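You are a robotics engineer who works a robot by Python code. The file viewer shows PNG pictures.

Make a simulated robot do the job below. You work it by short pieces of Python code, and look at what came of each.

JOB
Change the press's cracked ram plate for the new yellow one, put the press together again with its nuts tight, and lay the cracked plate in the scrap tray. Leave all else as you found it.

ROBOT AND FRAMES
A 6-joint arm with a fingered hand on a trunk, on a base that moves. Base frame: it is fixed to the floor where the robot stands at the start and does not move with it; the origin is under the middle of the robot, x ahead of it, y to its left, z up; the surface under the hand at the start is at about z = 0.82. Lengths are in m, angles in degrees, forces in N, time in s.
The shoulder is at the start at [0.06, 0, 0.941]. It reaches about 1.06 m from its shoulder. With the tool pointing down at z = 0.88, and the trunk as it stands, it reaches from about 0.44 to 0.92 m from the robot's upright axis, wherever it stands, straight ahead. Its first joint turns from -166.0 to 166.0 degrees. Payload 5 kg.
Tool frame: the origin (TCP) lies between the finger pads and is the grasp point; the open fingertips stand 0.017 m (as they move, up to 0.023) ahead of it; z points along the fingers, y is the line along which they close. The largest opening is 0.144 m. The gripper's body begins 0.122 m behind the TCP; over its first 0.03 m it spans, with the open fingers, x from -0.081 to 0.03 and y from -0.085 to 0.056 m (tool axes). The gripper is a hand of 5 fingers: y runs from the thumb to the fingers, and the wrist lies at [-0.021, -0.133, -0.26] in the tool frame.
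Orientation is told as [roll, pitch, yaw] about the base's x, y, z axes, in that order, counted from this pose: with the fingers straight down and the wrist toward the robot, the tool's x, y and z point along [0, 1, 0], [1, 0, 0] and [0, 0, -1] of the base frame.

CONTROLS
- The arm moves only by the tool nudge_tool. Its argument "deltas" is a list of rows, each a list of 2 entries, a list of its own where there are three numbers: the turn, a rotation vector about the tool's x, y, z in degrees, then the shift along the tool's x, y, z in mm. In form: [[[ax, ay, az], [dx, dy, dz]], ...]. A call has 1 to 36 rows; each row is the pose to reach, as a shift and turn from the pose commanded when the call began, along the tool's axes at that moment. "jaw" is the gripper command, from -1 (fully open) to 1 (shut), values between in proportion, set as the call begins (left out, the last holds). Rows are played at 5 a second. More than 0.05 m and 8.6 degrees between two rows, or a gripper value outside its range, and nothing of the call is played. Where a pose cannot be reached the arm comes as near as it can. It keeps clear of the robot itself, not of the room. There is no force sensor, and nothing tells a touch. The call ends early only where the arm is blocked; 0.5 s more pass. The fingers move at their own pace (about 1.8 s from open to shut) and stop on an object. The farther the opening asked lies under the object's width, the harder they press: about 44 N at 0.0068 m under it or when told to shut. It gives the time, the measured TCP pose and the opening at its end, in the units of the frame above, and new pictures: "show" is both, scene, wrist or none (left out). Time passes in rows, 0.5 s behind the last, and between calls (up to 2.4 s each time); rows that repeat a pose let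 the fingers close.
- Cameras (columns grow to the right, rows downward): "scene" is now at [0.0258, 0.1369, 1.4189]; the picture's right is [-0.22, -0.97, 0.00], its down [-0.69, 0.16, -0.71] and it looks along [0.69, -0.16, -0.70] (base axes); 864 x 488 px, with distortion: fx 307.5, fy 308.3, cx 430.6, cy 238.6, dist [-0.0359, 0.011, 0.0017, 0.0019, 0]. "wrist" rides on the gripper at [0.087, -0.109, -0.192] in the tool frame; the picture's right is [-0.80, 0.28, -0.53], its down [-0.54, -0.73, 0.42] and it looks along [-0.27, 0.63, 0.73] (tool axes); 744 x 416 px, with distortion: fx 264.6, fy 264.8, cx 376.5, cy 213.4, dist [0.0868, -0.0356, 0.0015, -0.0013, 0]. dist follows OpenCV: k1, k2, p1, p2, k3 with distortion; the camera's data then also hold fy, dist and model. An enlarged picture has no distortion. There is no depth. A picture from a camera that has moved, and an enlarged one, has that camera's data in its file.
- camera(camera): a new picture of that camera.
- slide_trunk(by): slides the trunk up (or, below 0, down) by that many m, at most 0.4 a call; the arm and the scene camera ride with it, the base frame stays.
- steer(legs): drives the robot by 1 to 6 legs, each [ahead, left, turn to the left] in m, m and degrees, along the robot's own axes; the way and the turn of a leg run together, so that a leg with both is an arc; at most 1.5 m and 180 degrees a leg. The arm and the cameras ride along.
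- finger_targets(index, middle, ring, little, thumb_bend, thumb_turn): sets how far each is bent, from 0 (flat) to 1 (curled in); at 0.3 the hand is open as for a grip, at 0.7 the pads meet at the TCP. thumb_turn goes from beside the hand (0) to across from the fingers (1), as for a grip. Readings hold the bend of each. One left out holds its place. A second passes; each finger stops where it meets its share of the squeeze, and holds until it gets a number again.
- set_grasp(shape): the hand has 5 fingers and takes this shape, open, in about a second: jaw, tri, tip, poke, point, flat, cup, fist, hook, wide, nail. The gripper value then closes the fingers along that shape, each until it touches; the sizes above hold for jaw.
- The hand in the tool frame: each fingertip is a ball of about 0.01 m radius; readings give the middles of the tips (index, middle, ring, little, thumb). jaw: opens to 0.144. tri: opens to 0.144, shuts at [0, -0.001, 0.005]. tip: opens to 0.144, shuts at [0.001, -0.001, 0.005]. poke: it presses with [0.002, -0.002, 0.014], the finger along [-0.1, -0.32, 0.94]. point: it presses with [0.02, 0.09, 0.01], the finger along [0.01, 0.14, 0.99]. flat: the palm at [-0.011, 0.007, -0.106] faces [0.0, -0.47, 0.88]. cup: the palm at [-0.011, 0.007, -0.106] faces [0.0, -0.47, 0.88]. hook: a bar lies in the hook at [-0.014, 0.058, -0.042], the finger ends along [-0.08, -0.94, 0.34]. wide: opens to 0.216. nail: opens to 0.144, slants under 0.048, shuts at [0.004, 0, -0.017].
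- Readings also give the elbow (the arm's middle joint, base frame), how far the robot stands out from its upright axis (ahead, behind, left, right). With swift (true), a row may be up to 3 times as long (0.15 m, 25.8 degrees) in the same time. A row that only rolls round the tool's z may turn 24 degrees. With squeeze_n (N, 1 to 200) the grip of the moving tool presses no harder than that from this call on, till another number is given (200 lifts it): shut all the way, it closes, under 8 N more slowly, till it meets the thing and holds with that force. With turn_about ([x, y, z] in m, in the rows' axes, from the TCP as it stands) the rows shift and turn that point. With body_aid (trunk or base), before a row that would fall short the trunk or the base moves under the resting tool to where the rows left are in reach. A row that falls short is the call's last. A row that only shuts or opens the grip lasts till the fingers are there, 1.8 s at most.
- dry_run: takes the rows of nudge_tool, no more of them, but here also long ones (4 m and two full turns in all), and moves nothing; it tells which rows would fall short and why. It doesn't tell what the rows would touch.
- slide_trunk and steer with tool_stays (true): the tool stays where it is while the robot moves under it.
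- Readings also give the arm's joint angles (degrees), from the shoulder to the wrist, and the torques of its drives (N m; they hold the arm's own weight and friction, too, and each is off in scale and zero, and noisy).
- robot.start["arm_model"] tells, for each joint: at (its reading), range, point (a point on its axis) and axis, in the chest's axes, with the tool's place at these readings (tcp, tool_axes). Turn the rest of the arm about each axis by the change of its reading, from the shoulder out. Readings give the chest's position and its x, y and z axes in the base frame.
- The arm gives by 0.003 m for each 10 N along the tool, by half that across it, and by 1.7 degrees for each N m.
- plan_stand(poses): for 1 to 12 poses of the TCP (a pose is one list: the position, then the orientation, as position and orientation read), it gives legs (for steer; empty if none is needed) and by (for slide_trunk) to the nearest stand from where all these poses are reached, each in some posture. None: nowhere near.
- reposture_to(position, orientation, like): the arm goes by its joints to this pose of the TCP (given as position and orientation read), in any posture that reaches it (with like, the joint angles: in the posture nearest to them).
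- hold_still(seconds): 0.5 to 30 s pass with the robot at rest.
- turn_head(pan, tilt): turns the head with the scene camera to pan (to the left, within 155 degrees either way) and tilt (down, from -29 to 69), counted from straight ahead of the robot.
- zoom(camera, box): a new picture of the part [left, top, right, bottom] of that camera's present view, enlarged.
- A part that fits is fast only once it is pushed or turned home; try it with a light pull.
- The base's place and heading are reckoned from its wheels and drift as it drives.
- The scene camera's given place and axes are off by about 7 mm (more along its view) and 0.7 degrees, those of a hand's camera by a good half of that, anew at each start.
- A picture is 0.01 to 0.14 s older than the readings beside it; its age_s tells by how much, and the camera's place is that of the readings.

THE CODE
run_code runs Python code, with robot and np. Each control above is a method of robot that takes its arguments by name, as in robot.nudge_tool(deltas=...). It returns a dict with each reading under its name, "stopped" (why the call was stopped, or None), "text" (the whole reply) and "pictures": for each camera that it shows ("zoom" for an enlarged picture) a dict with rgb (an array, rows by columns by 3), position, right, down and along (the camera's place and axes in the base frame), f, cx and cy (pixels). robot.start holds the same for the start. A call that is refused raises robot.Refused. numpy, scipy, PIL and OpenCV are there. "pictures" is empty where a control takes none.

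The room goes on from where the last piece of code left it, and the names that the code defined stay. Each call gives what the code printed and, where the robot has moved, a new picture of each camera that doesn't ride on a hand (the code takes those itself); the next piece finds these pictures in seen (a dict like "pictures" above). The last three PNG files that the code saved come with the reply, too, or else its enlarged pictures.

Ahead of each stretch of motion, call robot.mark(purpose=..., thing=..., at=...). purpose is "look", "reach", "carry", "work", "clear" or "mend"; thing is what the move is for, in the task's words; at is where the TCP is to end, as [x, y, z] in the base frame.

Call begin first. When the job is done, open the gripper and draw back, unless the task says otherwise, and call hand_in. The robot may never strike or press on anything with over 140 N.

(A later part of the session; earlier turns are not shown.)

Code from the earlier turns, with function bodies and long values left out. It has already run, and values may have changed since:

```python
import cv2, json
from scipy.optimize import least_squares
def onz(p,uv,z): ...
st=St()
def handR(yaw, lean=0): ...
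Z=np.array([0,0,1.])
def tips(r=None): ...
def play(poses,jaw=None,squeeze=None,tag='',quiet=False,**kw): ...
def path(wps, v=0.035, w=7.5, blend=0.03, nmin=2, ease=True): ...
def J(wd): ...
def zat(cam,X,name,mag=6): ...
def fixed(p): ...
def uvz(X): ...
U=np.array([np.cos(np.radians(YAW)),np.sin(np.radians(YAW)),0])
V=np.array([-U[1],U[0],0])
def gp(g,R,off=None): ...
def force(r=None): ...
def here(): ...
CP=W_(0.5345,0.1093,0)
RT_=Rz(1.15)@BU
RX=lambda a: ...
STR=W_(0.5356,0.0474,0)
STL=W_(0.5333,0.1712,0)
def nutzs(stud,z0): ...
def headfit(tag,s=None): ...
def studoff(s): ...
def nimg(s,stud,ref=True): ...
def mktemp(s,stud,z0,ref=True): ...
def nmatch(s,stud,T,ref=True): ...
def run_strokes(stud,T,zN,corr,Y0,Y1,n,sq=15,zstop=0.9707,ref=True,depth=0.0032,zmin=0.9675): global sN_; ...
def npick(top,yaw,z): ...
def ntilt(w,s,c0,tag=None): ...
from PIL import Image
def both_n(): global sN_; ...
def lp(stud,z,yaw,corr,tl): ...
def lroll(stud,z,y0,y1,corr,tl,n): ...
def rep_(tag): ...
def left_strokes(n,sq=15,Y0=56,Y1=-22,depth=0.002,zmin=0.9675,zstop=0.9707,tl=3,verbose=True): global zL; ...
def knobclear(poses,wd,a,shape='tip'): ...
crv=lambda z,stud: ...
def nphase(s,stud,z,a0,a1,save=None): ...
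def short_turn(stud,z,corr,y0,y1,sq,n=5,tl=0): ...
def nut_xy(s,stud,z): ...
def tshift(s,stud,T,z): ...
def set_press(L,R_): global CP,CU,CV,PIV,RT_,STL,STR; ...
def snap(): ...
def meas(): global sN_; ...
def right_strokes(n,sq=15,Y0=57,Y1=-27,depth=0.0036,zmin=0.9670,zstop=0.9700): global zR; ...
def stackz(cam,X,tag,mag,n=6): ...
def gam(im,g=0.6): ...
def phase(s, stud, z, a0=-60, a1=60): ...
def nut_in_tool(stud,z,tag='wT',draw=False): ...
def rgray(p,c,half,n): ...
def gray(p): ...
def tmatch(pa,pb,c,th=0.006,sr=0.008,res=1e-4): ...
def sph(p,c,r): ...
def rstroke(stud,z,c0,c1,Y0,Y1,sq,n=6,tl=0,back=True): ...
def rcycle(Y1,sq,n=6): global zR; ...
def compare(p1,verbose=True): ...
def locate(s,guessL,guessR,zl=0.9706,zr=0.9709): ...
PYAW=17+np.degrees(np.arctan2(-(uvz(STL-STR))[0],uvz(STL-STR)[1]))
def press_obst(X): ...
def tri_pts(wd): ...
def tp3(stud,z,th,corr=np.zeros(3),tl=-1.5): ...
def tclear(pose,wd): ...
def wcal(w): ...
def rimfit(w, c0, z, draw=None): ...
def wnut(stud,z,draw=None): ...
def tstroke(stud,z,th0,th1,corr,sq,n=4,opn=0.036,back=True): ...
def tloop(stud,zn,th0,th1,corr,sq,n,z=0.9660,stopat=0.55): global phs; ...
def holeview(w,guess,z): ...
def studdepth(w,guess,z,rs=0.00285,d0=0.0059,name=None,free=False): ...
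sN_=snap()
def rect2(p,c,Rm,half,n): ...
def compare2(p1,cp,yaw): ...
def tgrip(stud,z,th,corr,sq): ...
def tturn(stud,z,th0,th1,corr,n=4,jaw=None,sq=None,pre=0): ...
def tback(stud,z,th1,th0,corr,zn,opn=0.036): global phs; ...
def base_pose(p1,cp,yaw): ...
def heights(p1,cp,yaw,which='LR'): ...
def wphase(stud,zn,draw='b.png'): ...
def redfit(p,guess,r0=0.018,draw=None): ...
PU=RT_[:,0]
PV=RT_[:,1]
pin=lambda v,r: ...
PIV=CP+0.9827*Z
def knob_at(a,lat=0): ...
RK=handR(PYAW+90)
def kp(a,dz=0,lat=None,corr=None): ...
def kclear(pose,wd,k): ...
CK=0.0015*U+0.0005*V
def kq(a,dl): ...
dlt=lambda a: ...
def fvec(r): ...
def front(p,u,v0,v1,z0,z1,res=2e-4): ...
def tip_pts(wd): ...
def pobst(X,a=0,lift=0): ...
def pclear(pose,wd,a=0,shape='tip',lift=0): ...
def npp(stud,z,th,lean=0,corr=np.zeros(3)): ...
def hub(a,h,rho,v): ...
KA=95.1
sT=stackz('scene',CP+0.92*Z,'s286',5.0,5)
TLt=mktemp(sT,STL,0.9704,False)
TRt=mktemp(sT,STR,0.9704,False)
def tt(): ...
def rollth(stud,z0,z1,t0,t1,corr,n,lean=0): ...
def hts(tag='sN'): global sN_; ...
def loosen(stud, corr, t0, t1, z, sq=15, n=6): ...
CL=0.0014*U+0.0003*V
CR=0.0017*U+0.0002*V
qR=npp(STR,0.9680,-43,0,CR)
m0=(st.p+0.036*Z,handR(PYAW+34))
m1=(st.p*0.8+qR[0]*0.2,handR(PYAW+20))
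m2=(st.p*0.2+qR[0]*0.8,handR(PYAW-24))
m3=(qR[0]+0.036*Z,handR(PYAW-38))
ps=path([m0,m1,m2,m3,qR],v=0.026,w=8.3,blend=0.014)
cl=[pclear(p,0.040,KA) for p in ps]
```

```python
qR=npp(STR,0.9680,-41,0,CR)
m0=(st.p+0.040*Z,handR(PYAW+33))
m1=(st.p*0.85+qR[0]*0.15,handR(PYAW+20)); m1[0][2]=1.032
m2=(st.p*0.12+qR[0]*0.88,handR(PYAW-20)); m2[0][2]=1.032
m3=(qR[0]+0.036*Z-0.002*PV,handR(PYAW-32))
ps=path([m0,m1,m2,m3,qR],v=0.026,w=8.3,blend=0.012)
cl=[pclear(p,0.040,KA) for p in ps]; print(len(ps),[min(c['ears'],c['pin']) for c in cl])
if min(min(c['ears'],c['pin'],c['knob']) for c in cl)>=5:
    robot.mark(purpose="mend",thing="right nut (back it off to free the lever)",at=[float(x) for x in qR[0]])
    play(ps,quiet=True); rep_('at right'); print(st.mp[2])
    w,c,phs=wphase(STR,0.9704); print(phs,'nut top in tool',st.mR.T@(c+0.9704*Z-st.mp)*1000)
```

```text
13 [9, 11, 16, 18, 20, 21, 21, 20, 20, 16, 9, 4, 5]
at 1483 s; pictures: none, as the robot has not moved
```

```python
robot.mark(purpose="mend",thing="right nut (back it off to free the lever)",at=[float(x) for x in qR[0]])
play(ps,quiet=True); rep_('at right'); print(st.mp[2])
w,c,phs=wphase(STR,0.9704); print(phs,'nut top in tool',st.mR.T@(c+0.9704*Z-st.mp)*1000)
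```

```text
at right: t 1486 err [-1.6 -2.4  1.5] w 0.0401 tips [[-0.2, 30.6, 5.4], [-0.1, -30.6, 3.8]] F uvz [-0.3 -0.5 -0.9] M [ 0.14 -0.1   0.03]
0.9745
23.395340489214007 nut top in tool [ 2.4373 -1.1242  4.0899]
at 1486 s; pictures: scene, wT.png, b.png
```

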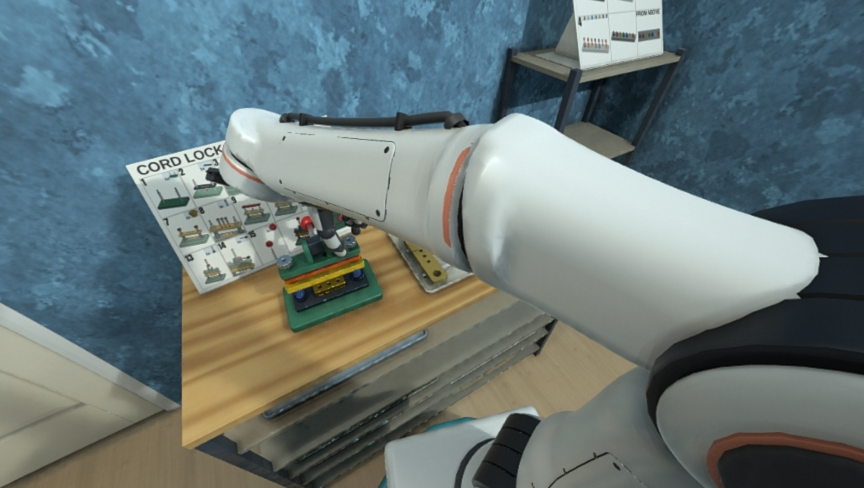

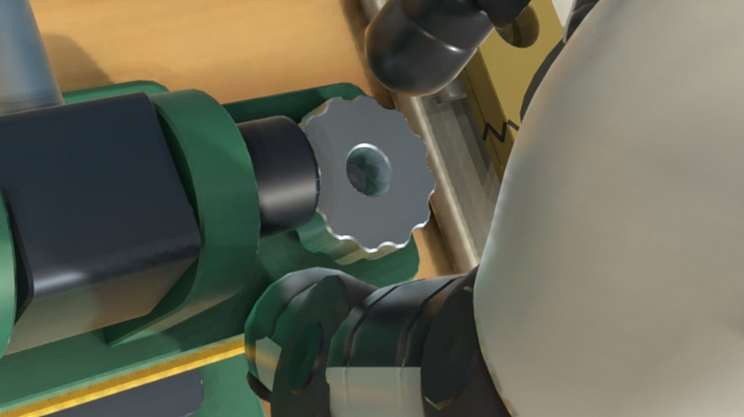

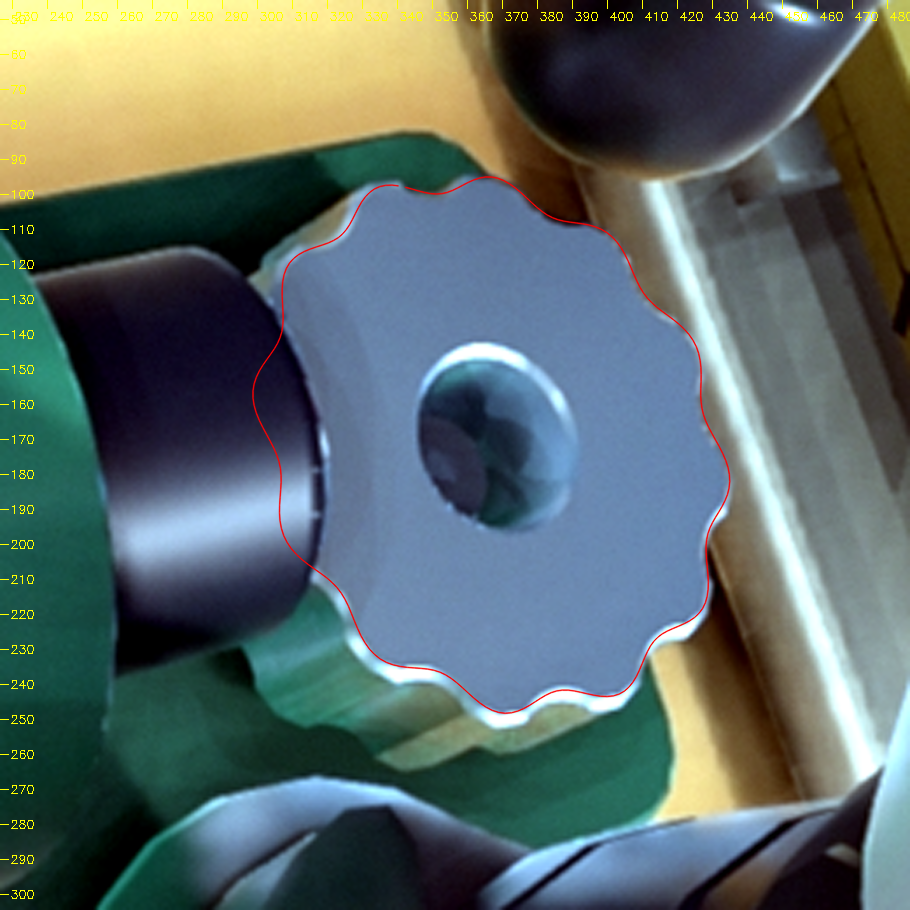

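```python
robot.mark(purpose="work",thing="right nut (back it off to free the lever)",at=[float(x) for x in npp(STR,0.971,39,0,CR)[0]])
c1=CR+0.0014*V
play([npp(STR,0.9670,-41,0,c1)],quiet=True); rep_('centre'); print(st.mp[2])
rows=[npp(STR,0.9670+0.0012*t,-41+80*t,0,c1-0.0014*t*V) for t in (0.04,0.10,0.18,0.30,0.48,0.68,0.87,1.0)]
play([here(),here()]+rows,jaw=1,squeeze=22,quiet=True); rep_('turn'); print(st.mp[2])
play([here()],jaw=J(0.039),quiet=True); print(hts())
```

```text
centre: t 1486 err [-2.5 -0.6  0.6] w 0.0401 tips [[-0.2, 30.6, 5.4], [-0.1, -30.6, 3.8]] F uvz [-1.5 -0.5  1.1] M [0.18 0.   0.05]
0.9726
  turn: t 1490 err [-0.8  0.4  1.2] w 0.0215 tips [[0.8, 20.4, 5.7], [0.1, -21.9, 4.5]] F uvz [ 5.2 -0.1 -4.1] M [-0.2  -0.13 -0.17]
0.9744
  left +1.03 (lat 0.1 q 0.90) right +0.37 (lat 0.1 q 0.72) | base shift R [-0.   -0.01] L [ 0.01 -0.05] q 0.99 0.97
(np.float64(0.001022708347985498), np.float64(0.00036809506737767454), 0.9014329314231873, 0.7214097380638123)
at 1492 s; pictures: scene, sN.png
```

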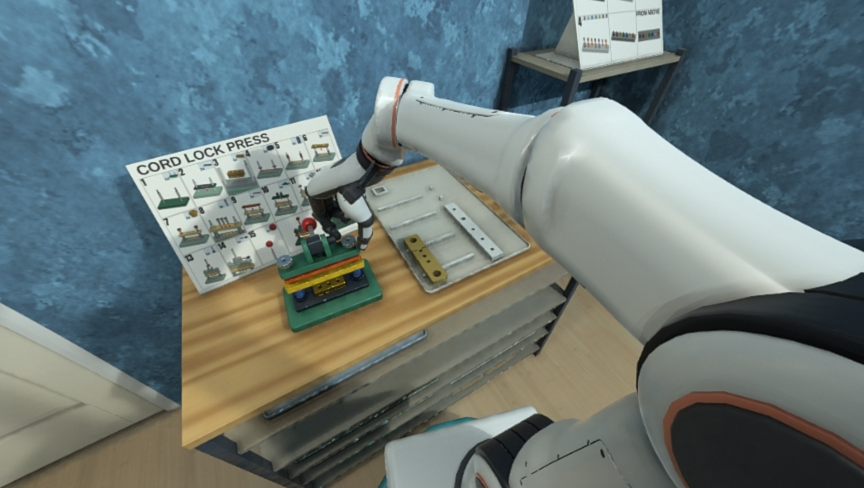

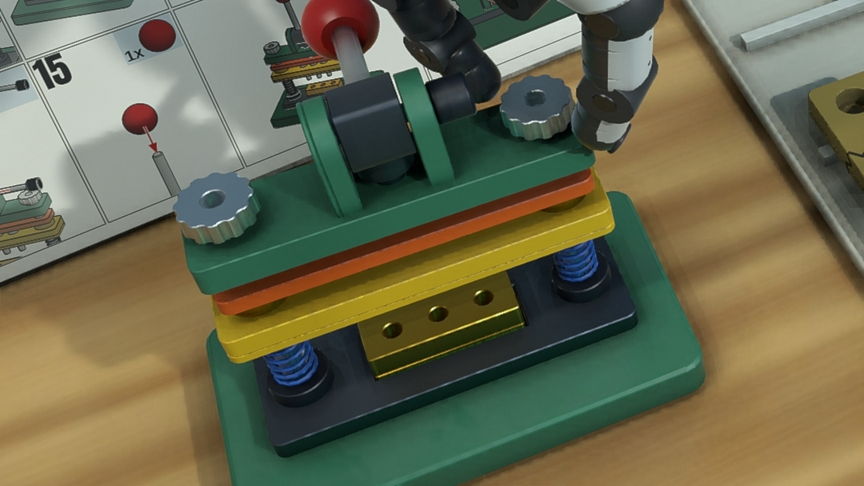

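```python
TRt2=mktemp(sN_,STR,0.9707,False); TRt_old=TRt; TRt=TRt2
zr=0.9707
def lever_angle():
    s=fixed(zat('scene',PIV+0.03*PU,'sK',6)); 
    try:
        o_,d_,ang=redfit(s,knob_at(105)); x=least_squares(lambda x:np.cross(knob_at(x[0],x[1]*1e-3)-o_,d_)*1000,[100,0]).x; return x,np.linalg.norm(knob_at(x[0])-o_)*np.sin(ang)
    except Exception as e: return None
for i in range(5):
    loosen(STR,CR,-43,39,max(0.9682,zr-0.0028)); zr+=0.00028
    if st.bad or abs(tips()[4][0])>0.006 or abs(tips()[0][0])>0.006: break
play([here()],jaw=J(0.039),quiet=True); print(hts()); print(lever_angle())
```

```text
t 1497 back err [-2. -0.  2.] | turn z 0.9749 err [-0.3 -0.7  1.4] tips [[0.4, 19.9, 5.0], [0.4, -22.0, 4.0]] F uvz [ 1.2 -6.2 -1.4] M [-0.15 -0.08 -0.09]
  t 1503 back err [-0.7  1.5  1.5] | turn z 0.9751 err [-2.  -0.2  1.6] tips [[1.4, 19.9, 6.2], [0.5, -20.2, 2.8]] F uvz [ 4.9 -0.4 -3.5] M [ 0.01 -0.04 -0.07]
  t 1509 back err [-2.6 -0.1  1.9] | turn z 0.9759 err [-1.  -0.8  2.1] tips [[-0.5, 21.3, 6.7], [-0.6, -22.6, 3.9]] F uvz [ 5.1 -3.7 -3.8] M [-0.07 -0.11 -0.19]
  t 1516 back err [-0.8  0.1  2.5] | turn z 0.9761 err [-0.8 -1.2  2.1] tips [[1.2, 21.3, 5.7], [-0.2, -22.2, 4.2]] F uvz [ 0.4 -2.7  2.7] M [ 0.02 -0.04 -0.03]
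  t 1522 back err [-0.8  1.6  2.4] | turn z 0.9749 err [-1.9 -0.9  0.6] tips [[-0.4, 20.3, 5.7], [-0.3, -22.4, 3.0]] F uvz [ 6.4  1.6 -4.7] M [-0.11 -0.07 -0.19]
  left +1.03 (lat 0.1 q 0.90) right +1.76 (lat 0.3 q 0.91) | base shift R [-0.01 -0.  ] L [ 0.01 -0.03] q 0.99 0.96
(np.float64(0.001021275176522347), np.float64(0.0017737686198745905), 0.9012568593025208, 0.911568284034729)
(array([102.7925,  -0.0633]), np.float64(0.014906599884415827))
at 1523 s; pictures: scene, sN.png, sK.png
```

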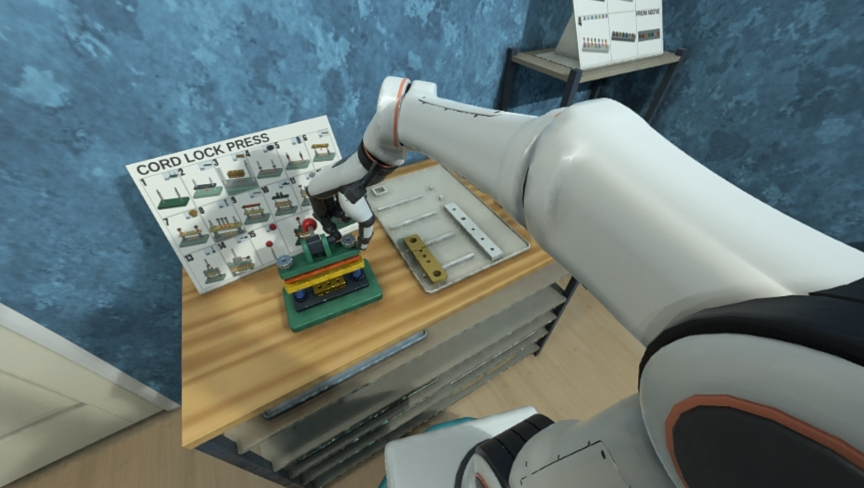

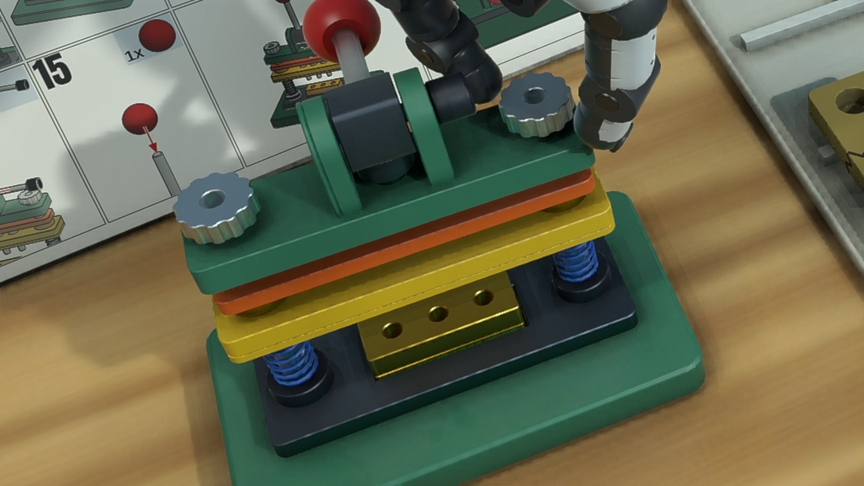

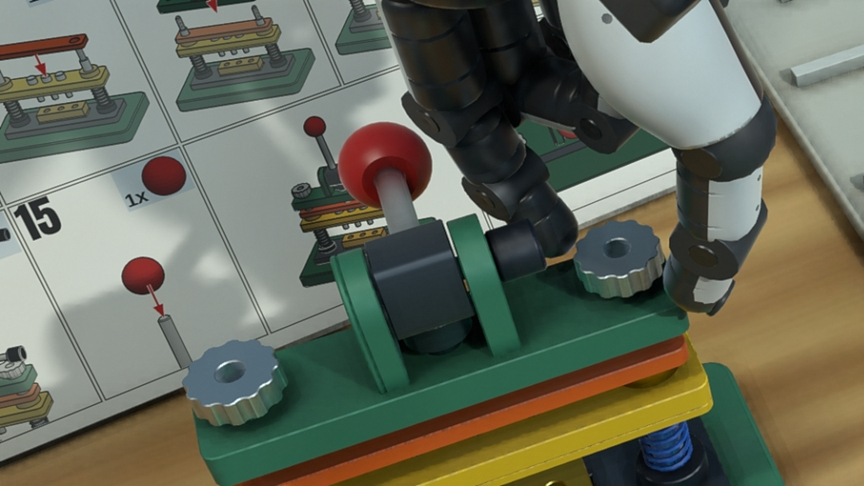

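```python
zr=0.9722
for i in range(7):
    loosen(STR,CR,-43,39,max(0.9682,zr-0.0040)); zr+=0.00028
    if st.bad or abs(tips()[4][0])>0.006 or abs(tips()[0][0])>0.006: break
play([here()],jaw=J(0.040),quiet=True); print(hts()); print(lever_angle())
```

```text
t 1529 back err [-2.8  0.4  1.4] | turn z 0.9748 err [-1.1 -1.4  1.3] tips [[0.5, 21.9, 5.9], [-0.5, -21.6, 3.8]] F uvz [ 5.  -3.9 -2.2] M [-0.23 -0.13 -0.29]
  t 1535 back err [-3.   0.3  1.6] | turn z 0.9744 err [ 0.4 -1.4  0.6] tips [[0.4, 21.6, 5.6], [0.6, -21.2, 4.5]] F uvz [ 4.7 -3.4 -4.5] M [-0.17 -0.1  -0.23]
  t 1541 back err [-2.  -1.1  1.5] | turn z 0.9765 err [-1.2 -0.4  2.4] tips [[0.4, 22.2, 5.1], [-1.5, -21.1, 3.9]] F uvz [ 7.5 -3.7 -4.3] M [-0.18 -0.1  -0.22]
  t 1547 back err [-3.2  0.4  0.3] | turn z 0.9745 err [-0.6 -1.9  0.2] tips [[0.1, 21.2, 5.5], [-1.1, -20.1, 4.3]] F uvz [ 1.4 -5.3 -1. ] M [-0.03  0.09  0.  ]
  t 1554 back err [-2.6 -0.3  2. ] | turn z 0.9757 err [-2.2 -0.6  1.1] tips [[-0.4, 23.1, 4.4], [-1.1, -20.6, 4.1]] F uvz [ 2.7 -2.8 -3.8] M [-0.05  0.09  0.02]
  t 1560 back err [-2.9 -1.6  1.8] | turn z 0.9768 err [-0.5 -2.1  1.9] tips [[0.0, 21.9, 6.2], [-1.0, -21.0, 3.8]] F uvz [ 6.4 -4.  -1.3] M [-0.09 -0.1  -0.21]
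  t 1566 back err [-3.  -0.5  0.2] | turn z 0.9758 err [-2.8 -2.2  0.6] tips [[0.2, 22.3, 6.9], [0.5, -20.6, 3.2]] F uvz [ 5.7 -1.4 -7.1] M [-0.13 -0.05 -0.12]
  left +1.03 (lat 0.1 q 0.91) right +3.68 (lat 0.0 q 0.95) | base shift R [-0.03 -0.03] L [ 0.01 -0.04] q 0.99 0.97
(np.float64(0.001017388139738329), np.float64(0.003702010316064479), 0.9076704978942871, 0.9530033469200134)
(array([103.5065,   0.282 ]), np.float64(0.014844065821932328))
at 1568 s; pictures: scene, sN.png, sK.png
```

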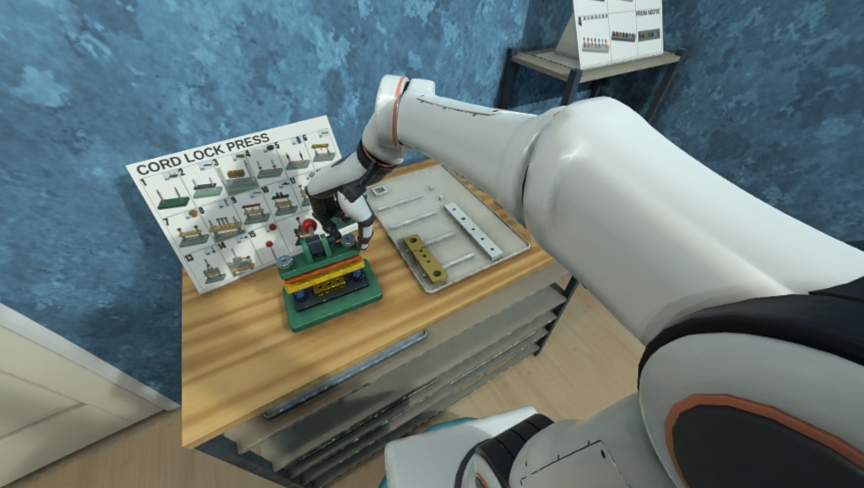

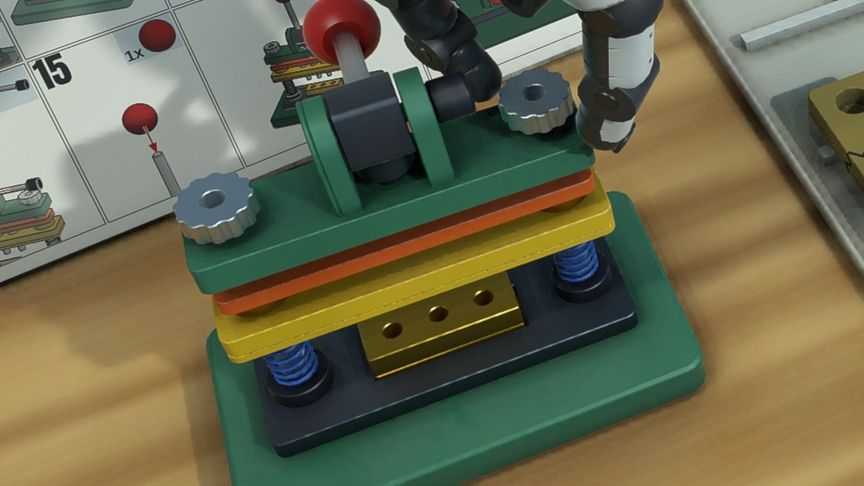

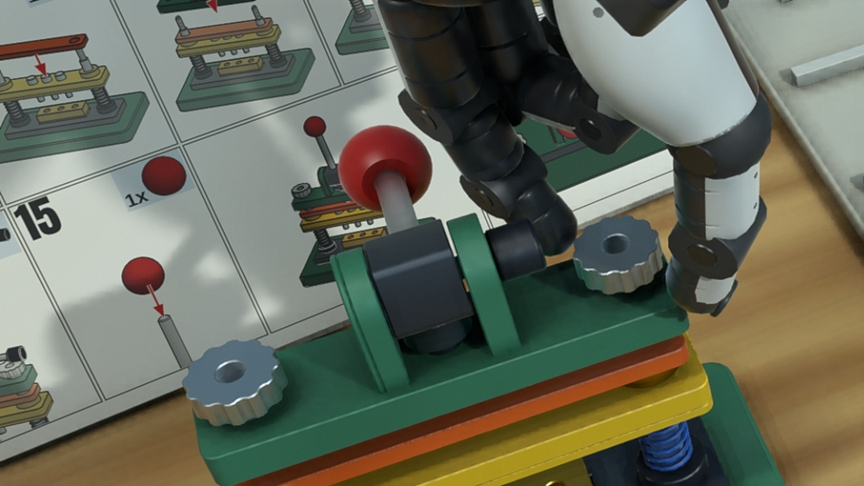

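```python
for i in range(2):
    loosen(STR,CR,-43,39,0.9703+0.0003*i)
    if st.bad: break
play([here()],jaw=J(0.044),quiet=True); print(hts()); la=lever_angle(); print(la)
KA,KL=la[0][0],la[0][1]*1e-3
def kt(a,dl,lift=0.0): return gp(knob_at(a,KL*min(1,a/KA))+(lift-dl)*Z+CK,RK,np.array([0.0003,-0.0003,0.005]))
g0=kt(KA,0.004)
m0=(st.p+0.034*Z+0.003*PU,handR(PYAW+40))
m1=(st.p*0.5+g0[0]*0.5,handR(PYAW+64)); m1[0][2]=1.030
m2=(g0[0]+0.040*Z-0.006*PU-0.004*PV,handR(PYAW+86))
ps=path([m0,m1,m2,g0],v=0.026,w=8.3,blend=0.016)
for p in ps: print(uvz(p[0]).round(4),pclear(p,0.048,KA))
```

```text
t 1573 back err [-2.4 -0.6  1.2] | turn z 0.9770 err [-1.4 -1.9  1.4] tips [[0.7, 22.2, 6.4], [-0.8, -20.6, 4.4]] F uvz [ 3.6 -3.5 -5. ] M [-0.29 -0.09 -0.34]
  t 1579 back err [-3.3 -0.4  0.8] | turn z 0.9774 err [-0.5 -1.7  1.5] tips [[-0.3, 22.0, 5.5], [-1.2, -23.6, 4.2]] F uvz [11.2 -2.  -2.2] M [-0.32 -0.13 -0.35]
  left +1.03 (lat 0.1 q 0.91) right +4.33 (lat 0.0 q 0.93) | base shift R [-0.01 -0.  ] L [ 0.03 -0.05] q 0.99 0.97
(np.float64(0.0010014872304009966), np.float64(0.004344169136519172), 0.9056203365325928, 0.9272440671920776)
(array([103.5587,   0.33  ]), np.float64(0.014829085324536192))
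[0.5313 0.0425 0.984 ] {'head': 14, 'ears': 12, 'pin': 11, 'knob': 44, 'shaft': 24}
[0.5332 0.0428 0.9994] {'head': 28, 'ears': 13, 'pin': 14, 'knob': 52, 'shaft': 29}
[0.542  0.048  1.0137] {'head': 40, 'ears': 16, 'pin': 26, 'knob': 51, 'shaft': 30}
[0.5558 0.0573 1.0203] {'head': 47, 'ears': 26, 'pin': 32, 'knob': 43, 'shaft': 29}
[0.5698 0.0667 1.0265] {'head': 53, 'ears': 37, 'pin': 35, 'knob': 40, 'shaft': 33}
[0.5838 0.0758 1.0248] {'head': 55, 'ears': 36, 'pin': 40, 'knob': 34, 'shaft': 34}
[0.5978 0.0847 1.0153] {'head': 55, 'ears': 40, 'pin': 46, 'knob': 25, 'shaft': 32}
[0.6113 0.0933 1.0047] {'head': 61, 'ears': 51, 'pin': 57, 'knob': 22, 'shaft': 30}
[0.619  0.098  0.9862] {'head': 60, 'ears': 59, 'pin': 64, 'knob': 12, 'shaft': 23}
[0.6215 0.0995 0.9702] {'head': 59, 'ears': 61, 'pin': 67, 'knob': 6, 'shaft': 17}
[0.6227 0.1002 0.9622] {'head': 59, 'ears': 59, 'pin': 66, 'knob': 5, 'shaft': 16}
at 1581 s; pictures: scene, sN.png, sK.png
```

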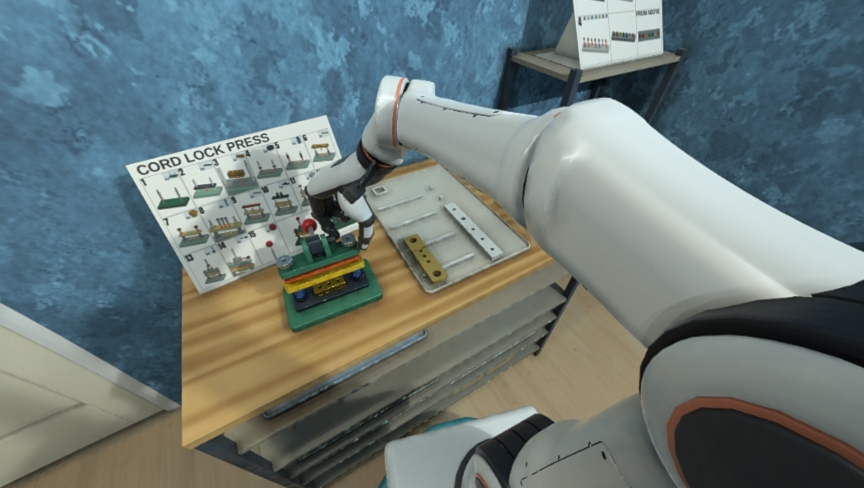

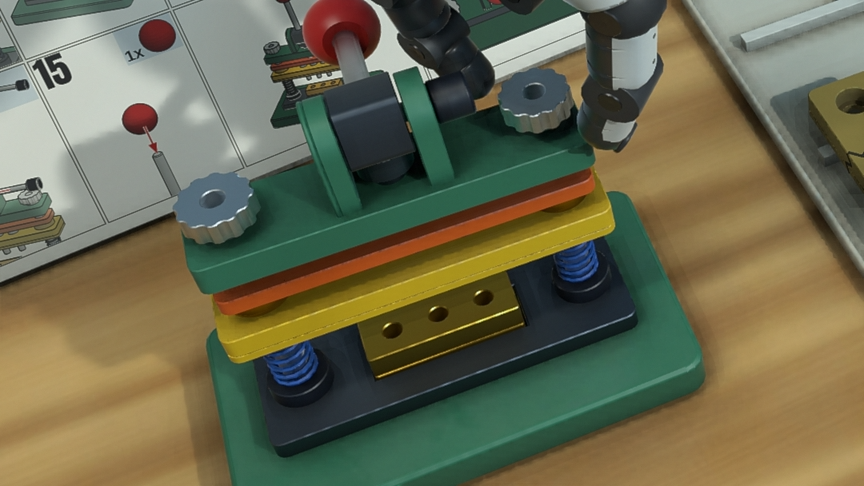

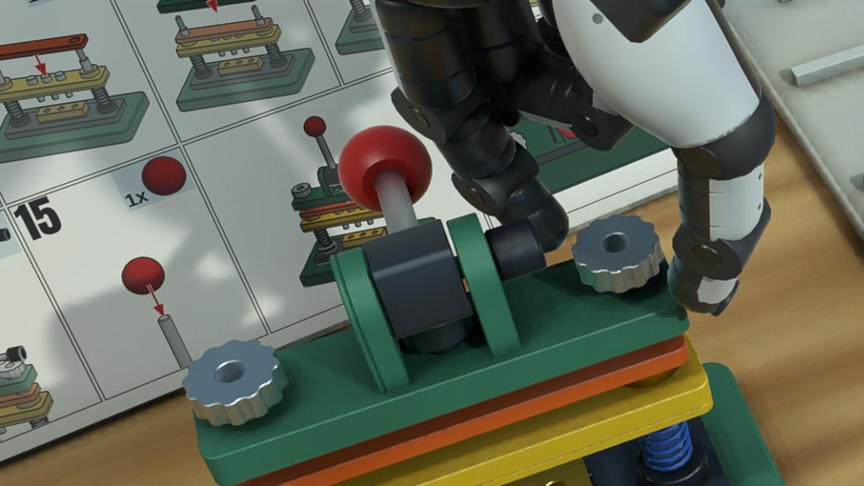

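```python
g0=kt(KA,0.003)
ps=path([m0,m1,m2,g0],v=0.026,w=8.3,blend=0.016)
robot.mark(purpose="reach",thing="lever's knob",at=[float(x) for x in g0[0]])
play(ps,jaw=J(0.050),quiet=True); rep_('at knob')
w=wcal(zat('wrist',knob_at(KA),'w287',3)); s=fixed(zat('scene',knob_at(KA),'s287',6))
ow,dw,aw=redfit(w,knob_at(KA)); os_,ds,as_=redfit(s,knob_at(KA))
Kx=least_squares(lambda x:np.r_[np.cross(x-ow,dw),np.cross(x-os_,ds)]*1000,knob_at(KA)).x; print(uvz(Kx-knob_at(KA))*1000,'knob in tool',st.mR.T@(Kx-st.mp)*1000)
```

```text
at knob: t 1584 err [-4.2 -0.   0.7] w 0.051 tips [[0.5, 35.3, 6.3], [0.1, -35.6, 3.7]] F uvz [-0.1  0.3 -0.8] M [0.13 0.09 0.12]
[ 1.7153 -0.3439 -1.8561] knob in tool [-4.1881 -1.1412  4.5002]
at 1584 s; pictures: scene, w287.png, s287.png
```

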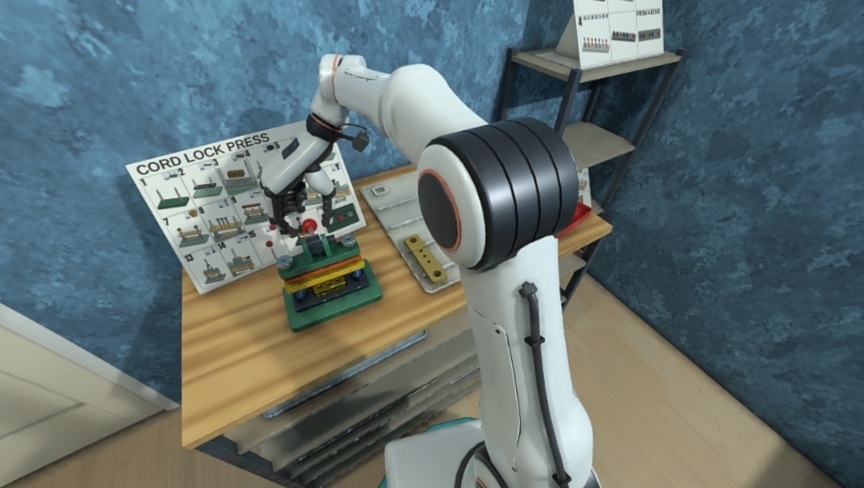

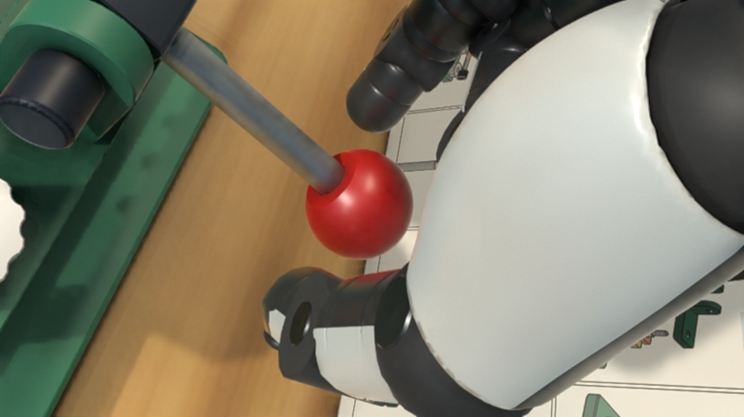

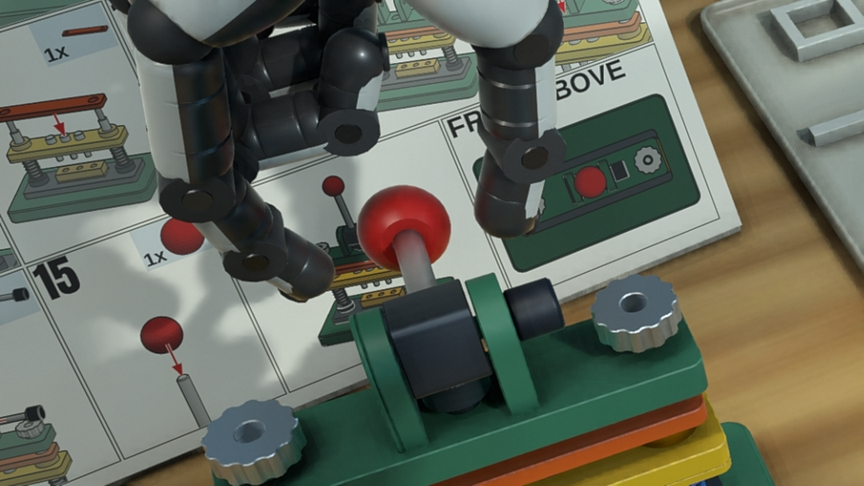

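```python
def karc(a):
    lift=0.002*max(0,np.sin(np.radians(2*a))); lat=0.0025*max(0,np.sin(np.radians(2*a)))
    ex_=np.interp(a,[60,85,110],[0,0.002,0.0032]); lag=np.interp(a,[0,30,90,104],[0.3,1.0,1.5,2.6])
    return gp(knob_at(a+lag,lat)+lift*Z+ex_*PU+CK,RK,np.array([0.0003,-0.0003,0.005]))
q=karc(KA); print(uvz(q[0]-st.p)*1000)
robot.mark(purpose="work",thing="lever",at=[float(x) for x in karc(0)[0]])
play([q],quiet=True); rep_('centre')
play([q,q]+[karc(a) for a in (101,96,90,84,78,72,66,60,54,50)],jaw=1,squeeze=16,quiet=True); rep_('50')
s=fixed(zat('scene',PIV+0.02*PU+0.01*Z,'s288',4.5)); w=wcal(zat('wrist',knob_at(50)-0.02*Z,'w288',2))
```

```text
[ 1.8186 -0.4392 -0.9598]
  centre: t 1584 err [-4.4  0.1 -0.2] w 0.051 tips [[0.5, 35.3, 6.3], [0.1, -35.6, 3.7]] F uvz [-1.2 -0.  -1.2] M [ 0.18 -0.1   0.05]
  50: t 1588 err [-2.6 -1.9 -1. ] w 0.0248 tips [[1.3, 21.3, 4.7], [1.1, -22.0, 4.1]] F uvz [-4.9  0.4 -7.8] M [ 0.24 -0.11  0.01]
at 1588 s; pictures: scene, s288.png, w288.png
```

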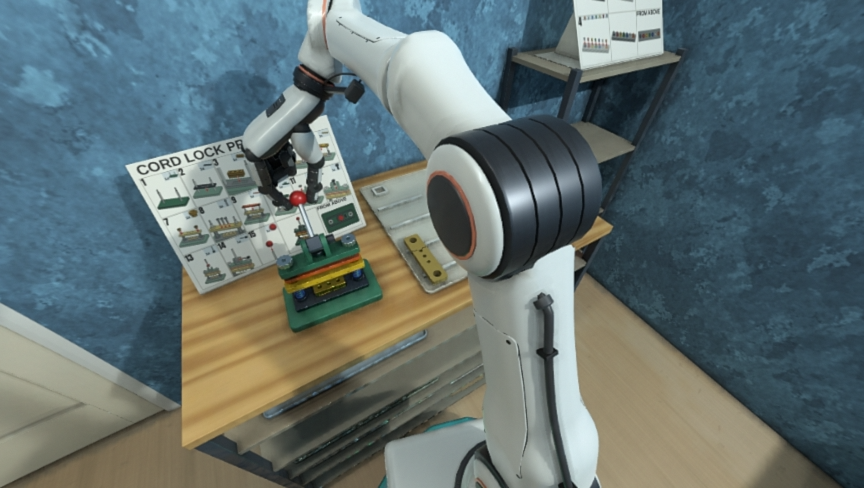

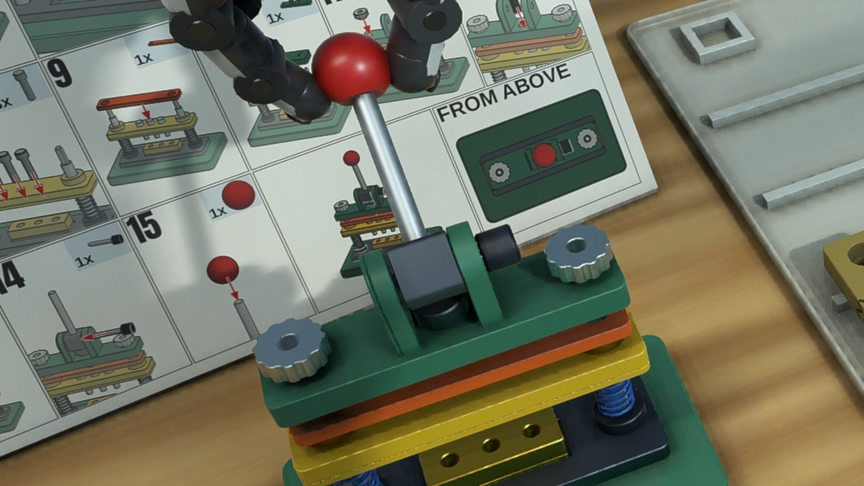

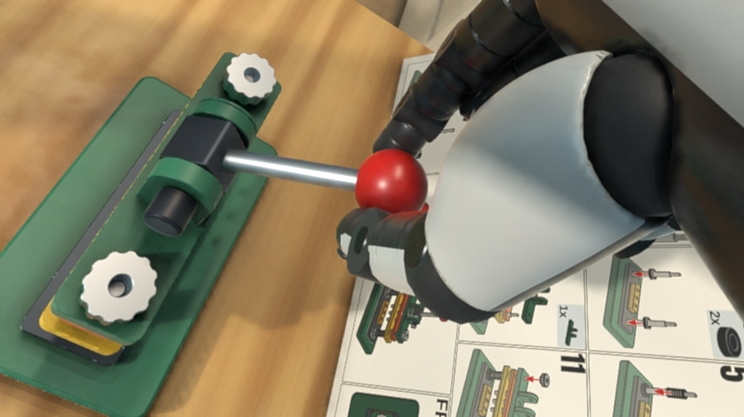

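```python
def karc2(a):
    p,R=karc(a); rad=np.sin(np.radians(a))*PU+np.cos(np.radians(a))*Z; return (p-0.002*rad-0.001*PV*np.sin(np.radians(2*a)),R)
play([karc2(a) for a in (47,42,35,28,21,14,8,3,0)],quiet=True); rep_('0')
s=fixed(zat('scene',PIV+0.03*Z,'s289',4)); w=wcal(zat('wrist',knob_at(0)-0.03*Z,'w289',1.6))
o_,d_,ang=redfit(s,knob_at(0)); x=least_squares(lambda x:np.cross(knob_at(x[0],x[1]*1e-3)-o_,d_)*1000,[0,0]).x; print('lever',x)
```

```text
0: t 1591 err [-2.5  1.1  0.4] w 0.0052 tips [[2.2, 8.0, 3.3], [-0.1, -6.8, 2.7]] F uvz [-0.1 -0.1 -0.5] M [0.15 0.04 0.09]
lever [-56.6239  -2.664 ]
at 1592 s; pictures: scene, s289.png, w289.png
```

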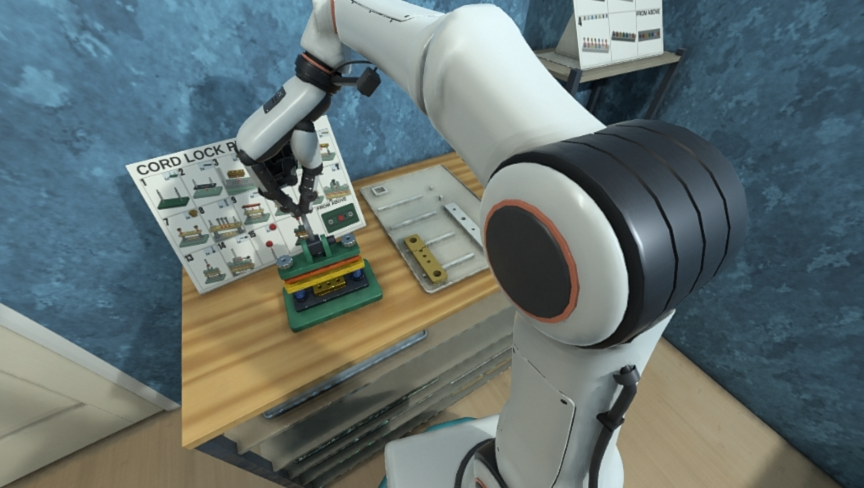

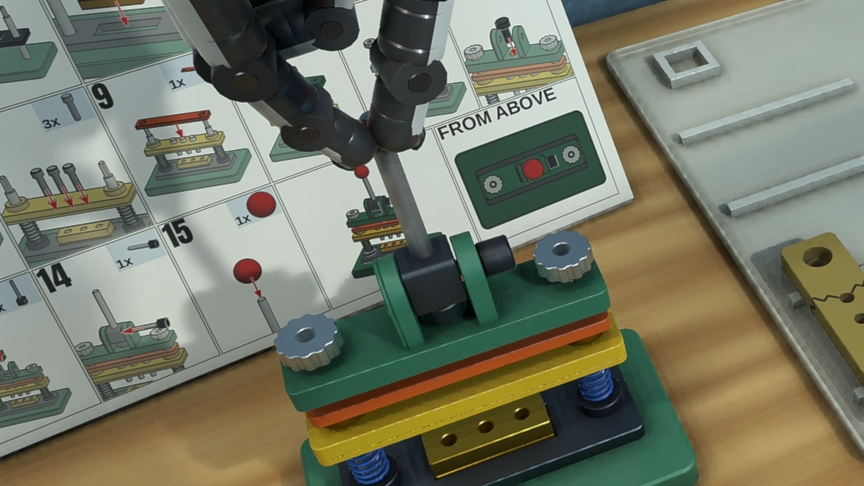

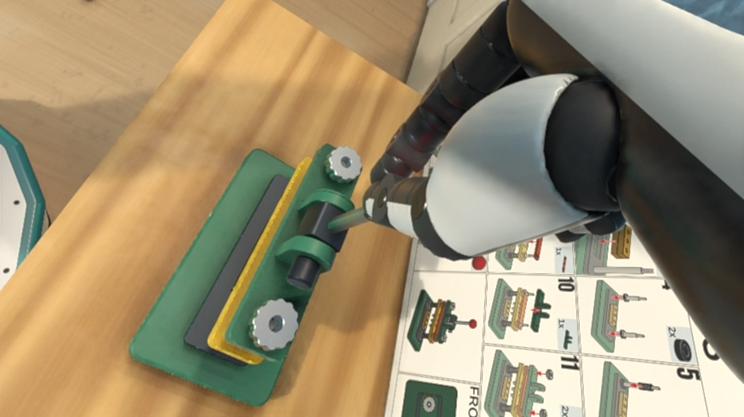

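```python
r=robot.zoom(camera='scene',box=[215,110,375,240]); Image.fromarray(gam(r['pictures']['zoom']['rgb'],0.6)).save('a.png')
r=robot.camera(camera='wrist'); Image.fromarray(gam(r['pictures']['wrist']['rgb'],0.7)).resize((1488,832),Image.LANCZOS).save('b.png')
r=robot.camera(camera='scene'); Image.fromarray(r['pictures']['scene']['rgb']).resize((1728,976),Image.LANCZOS).save('c.png')
print((tips()*1000).round(1), st.r['bend'])
```

```text
[[  2.2   8.    3.3]
 [-13.2  -4.6 -73.6]
 [-35.4  -9.7 -84.1]
 [-51.  -10.3 -93.9]
 [ -0.1  -6.8   2.7]] [0.71, 0.96, 0.98, 0.99, 0.71, 1.0]
at 1594 s; pictures: a.png, b.png, c.png
```

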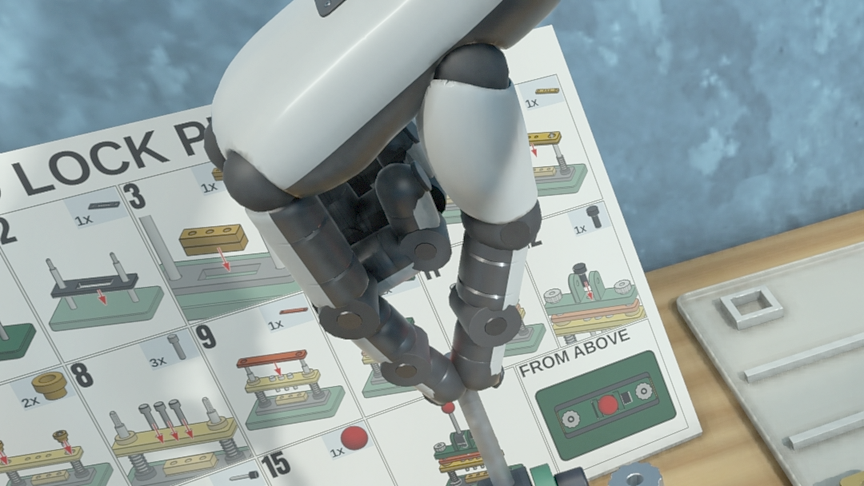

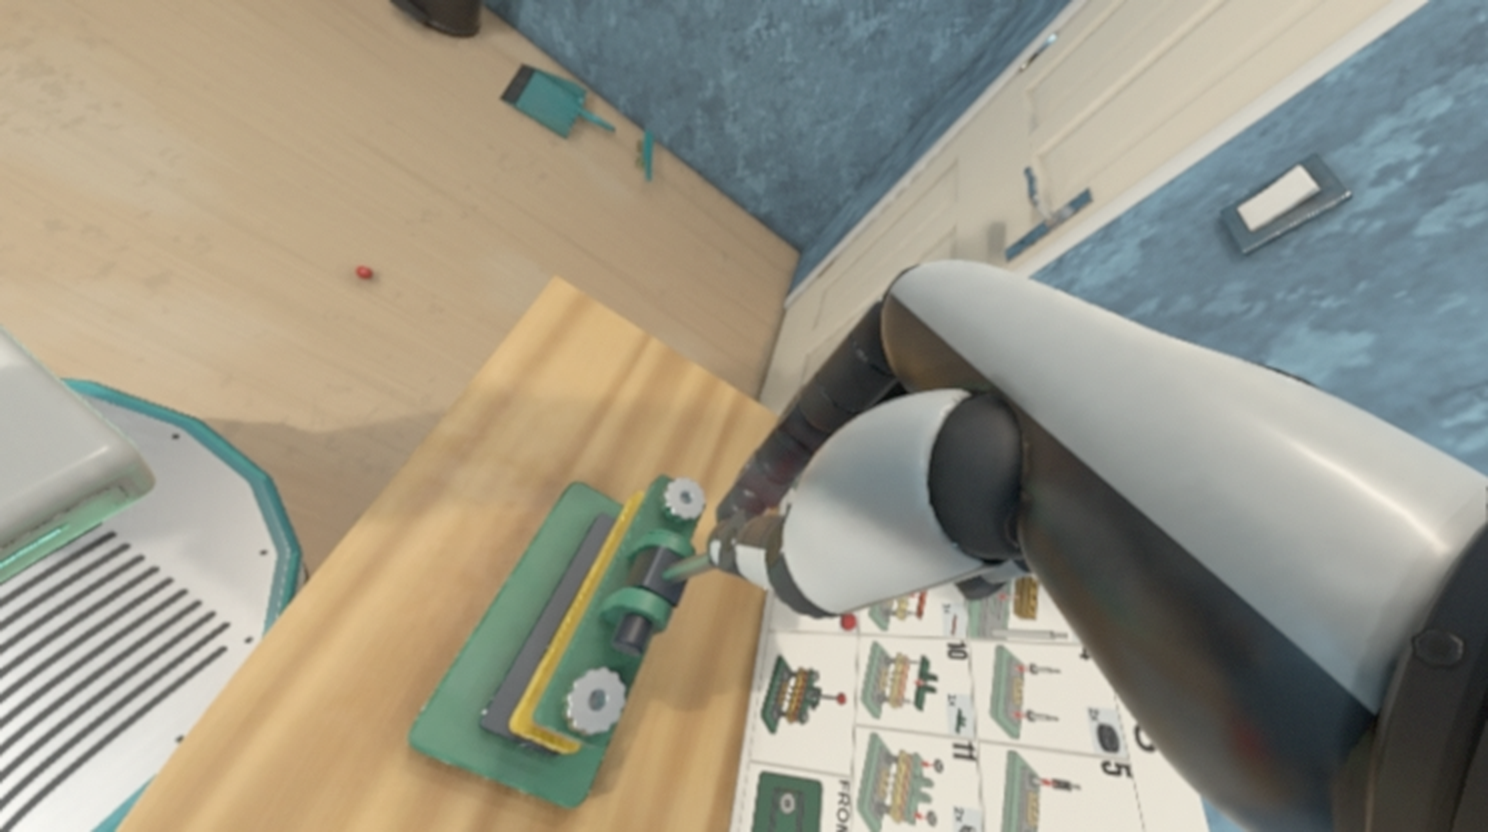

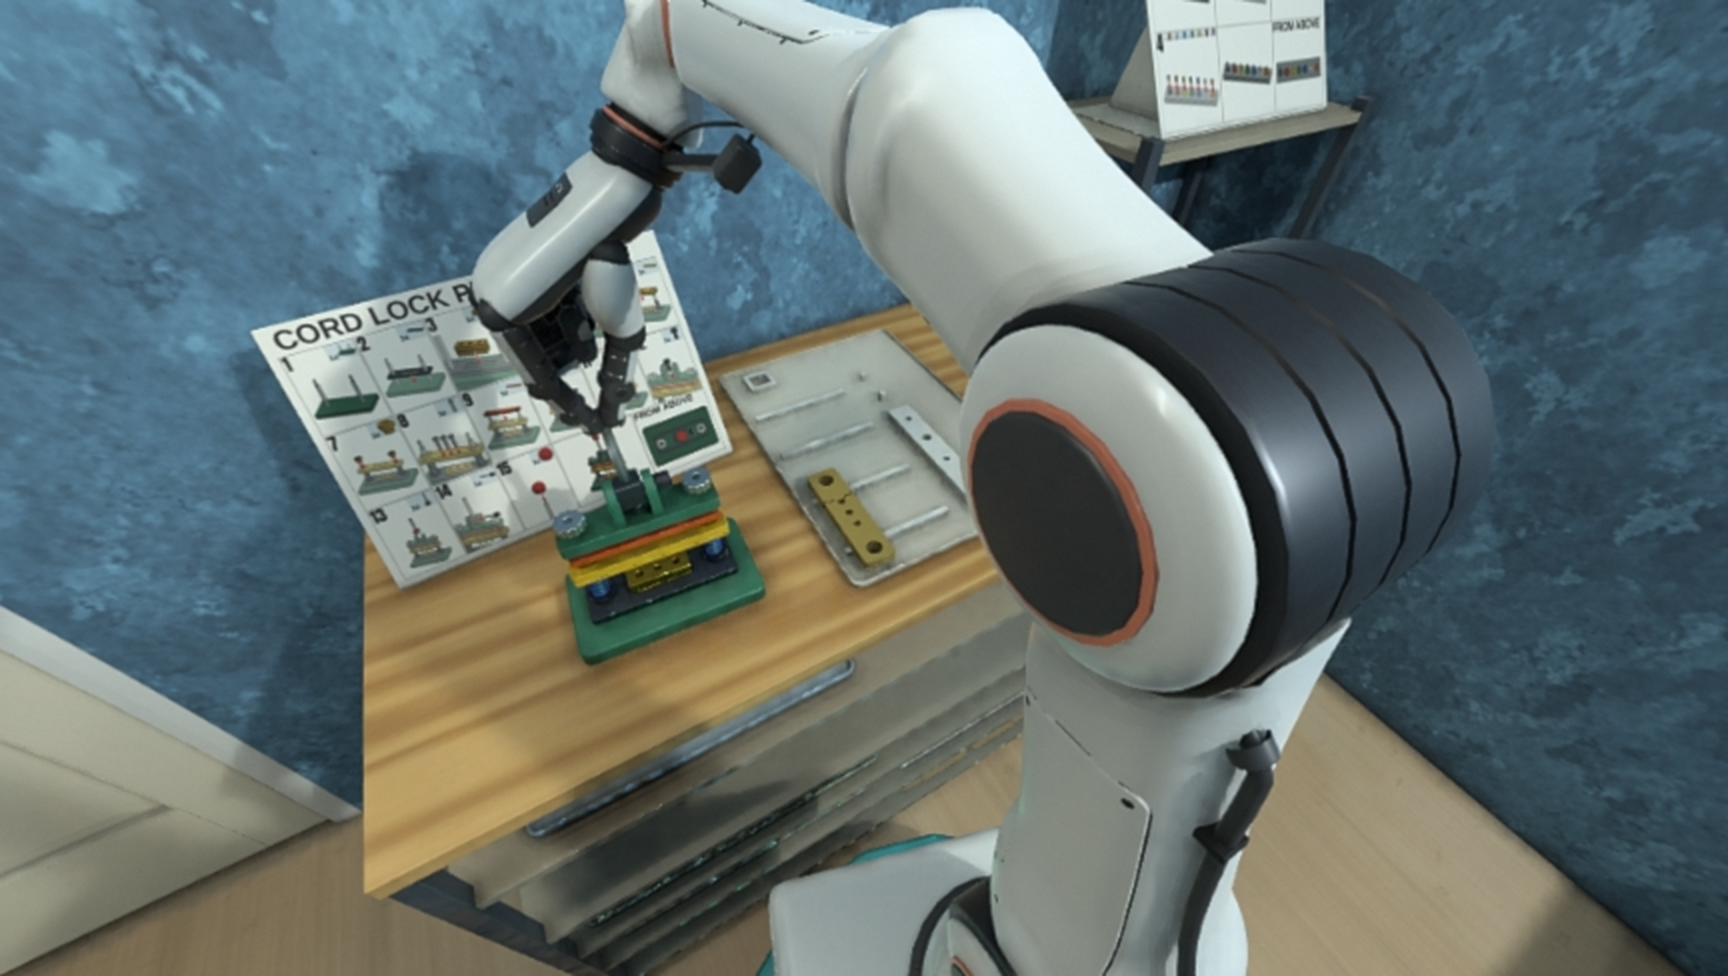

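```python
def findred(p,minarea=4):
    im=p['rgb'].astype(np.float32); m=((im[...,0]>im[...,1]*1.7)&(im[...,0]>im[...,2]*1.7)&(im[...,0]>70)).astype(np.uint8)
    n,lab,stt,cen=cv2.connectedComponentsWithStats(m); return [(cen[i].round(1),stt[i,4]) for i in range(1,n) if stt[i,4]>=minarea]
for i in range(3):
    r=robot.camera(camera='wrist'); p=dict(r['pictures']['wrist']); p['cam']='wrist'
    c=[(uv,a) for uv,a in findred(p) if uv[0]<330 and uv[1]<300]; print(r.get('clock'),c,[onz(wcal(p),uv,0.0155).round(3) for uv,a in c])
Image.fromarray(p['rgb']).resize((1488,832),Image.LANCZOS).save('a.png')
print({k:v for k,v in st.r.items() if k not in ('pictures','text')})
```

```text
None [(array([181.4, 135.6]), np.int32(38))] [array([-0.317,  0.779,  0.016])]
None [(array([181.4, 135.6]), np.int32(38))] [array([-0.317,  0.779,  0.016])]
None [(array([181.4, 135.6]), np.int32(38))] [array([-0.317,  0.779,  0.016])]
{'stopped': None, 'clock': 1591.2, 'position': [0.4776, 0.2571, 1.0776], 'orientation': [0.1, 0.0, 103.3], 'width': 0.0052, 'shape': 'tip', 'bend': [0.71, 0.96, 0.98, 0.99, 0.71, 1.0], 'fingertips': [[0.0022, 0.008, 0.0033], [-0.0132, -0.0046, -0.0736], [-0.0354, -0.0097, -0.0841], [-0.051, -0.0103, -0.0939], [-0.0001, -0.0068, 0.0027]], 'joint angles': [-15.6, 6.2, 0.0, 82.3, 1.8, 109.3, -122.4], 'joint torques': [0.09, -29.65, 0.12, -23.18, 3.15, 0.86, 0.03], 'elbow': [0.1348, 0.0212, 1.287], "joints allow a turn about the tool's z of": [190.0, -30.0], 'trunk travel left (down, up)': [-0.35, 0.24], 'robot x, y, heading': [0.0004, -0.0002, 0.0], 'stands out': [0.591, 0.319, 0.322, 0.319], 'chest position': [0.001, 0.0013, 0.9406], 'chest axes': [[1.0, 0.0, -0.0007], [0.0, 1.0, -0.0009], [0.0007, 0.0009, 1.0]], 'head pan, tilt': [-12.9, 44.6]}
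at 1594 s; pictures: a.png
```

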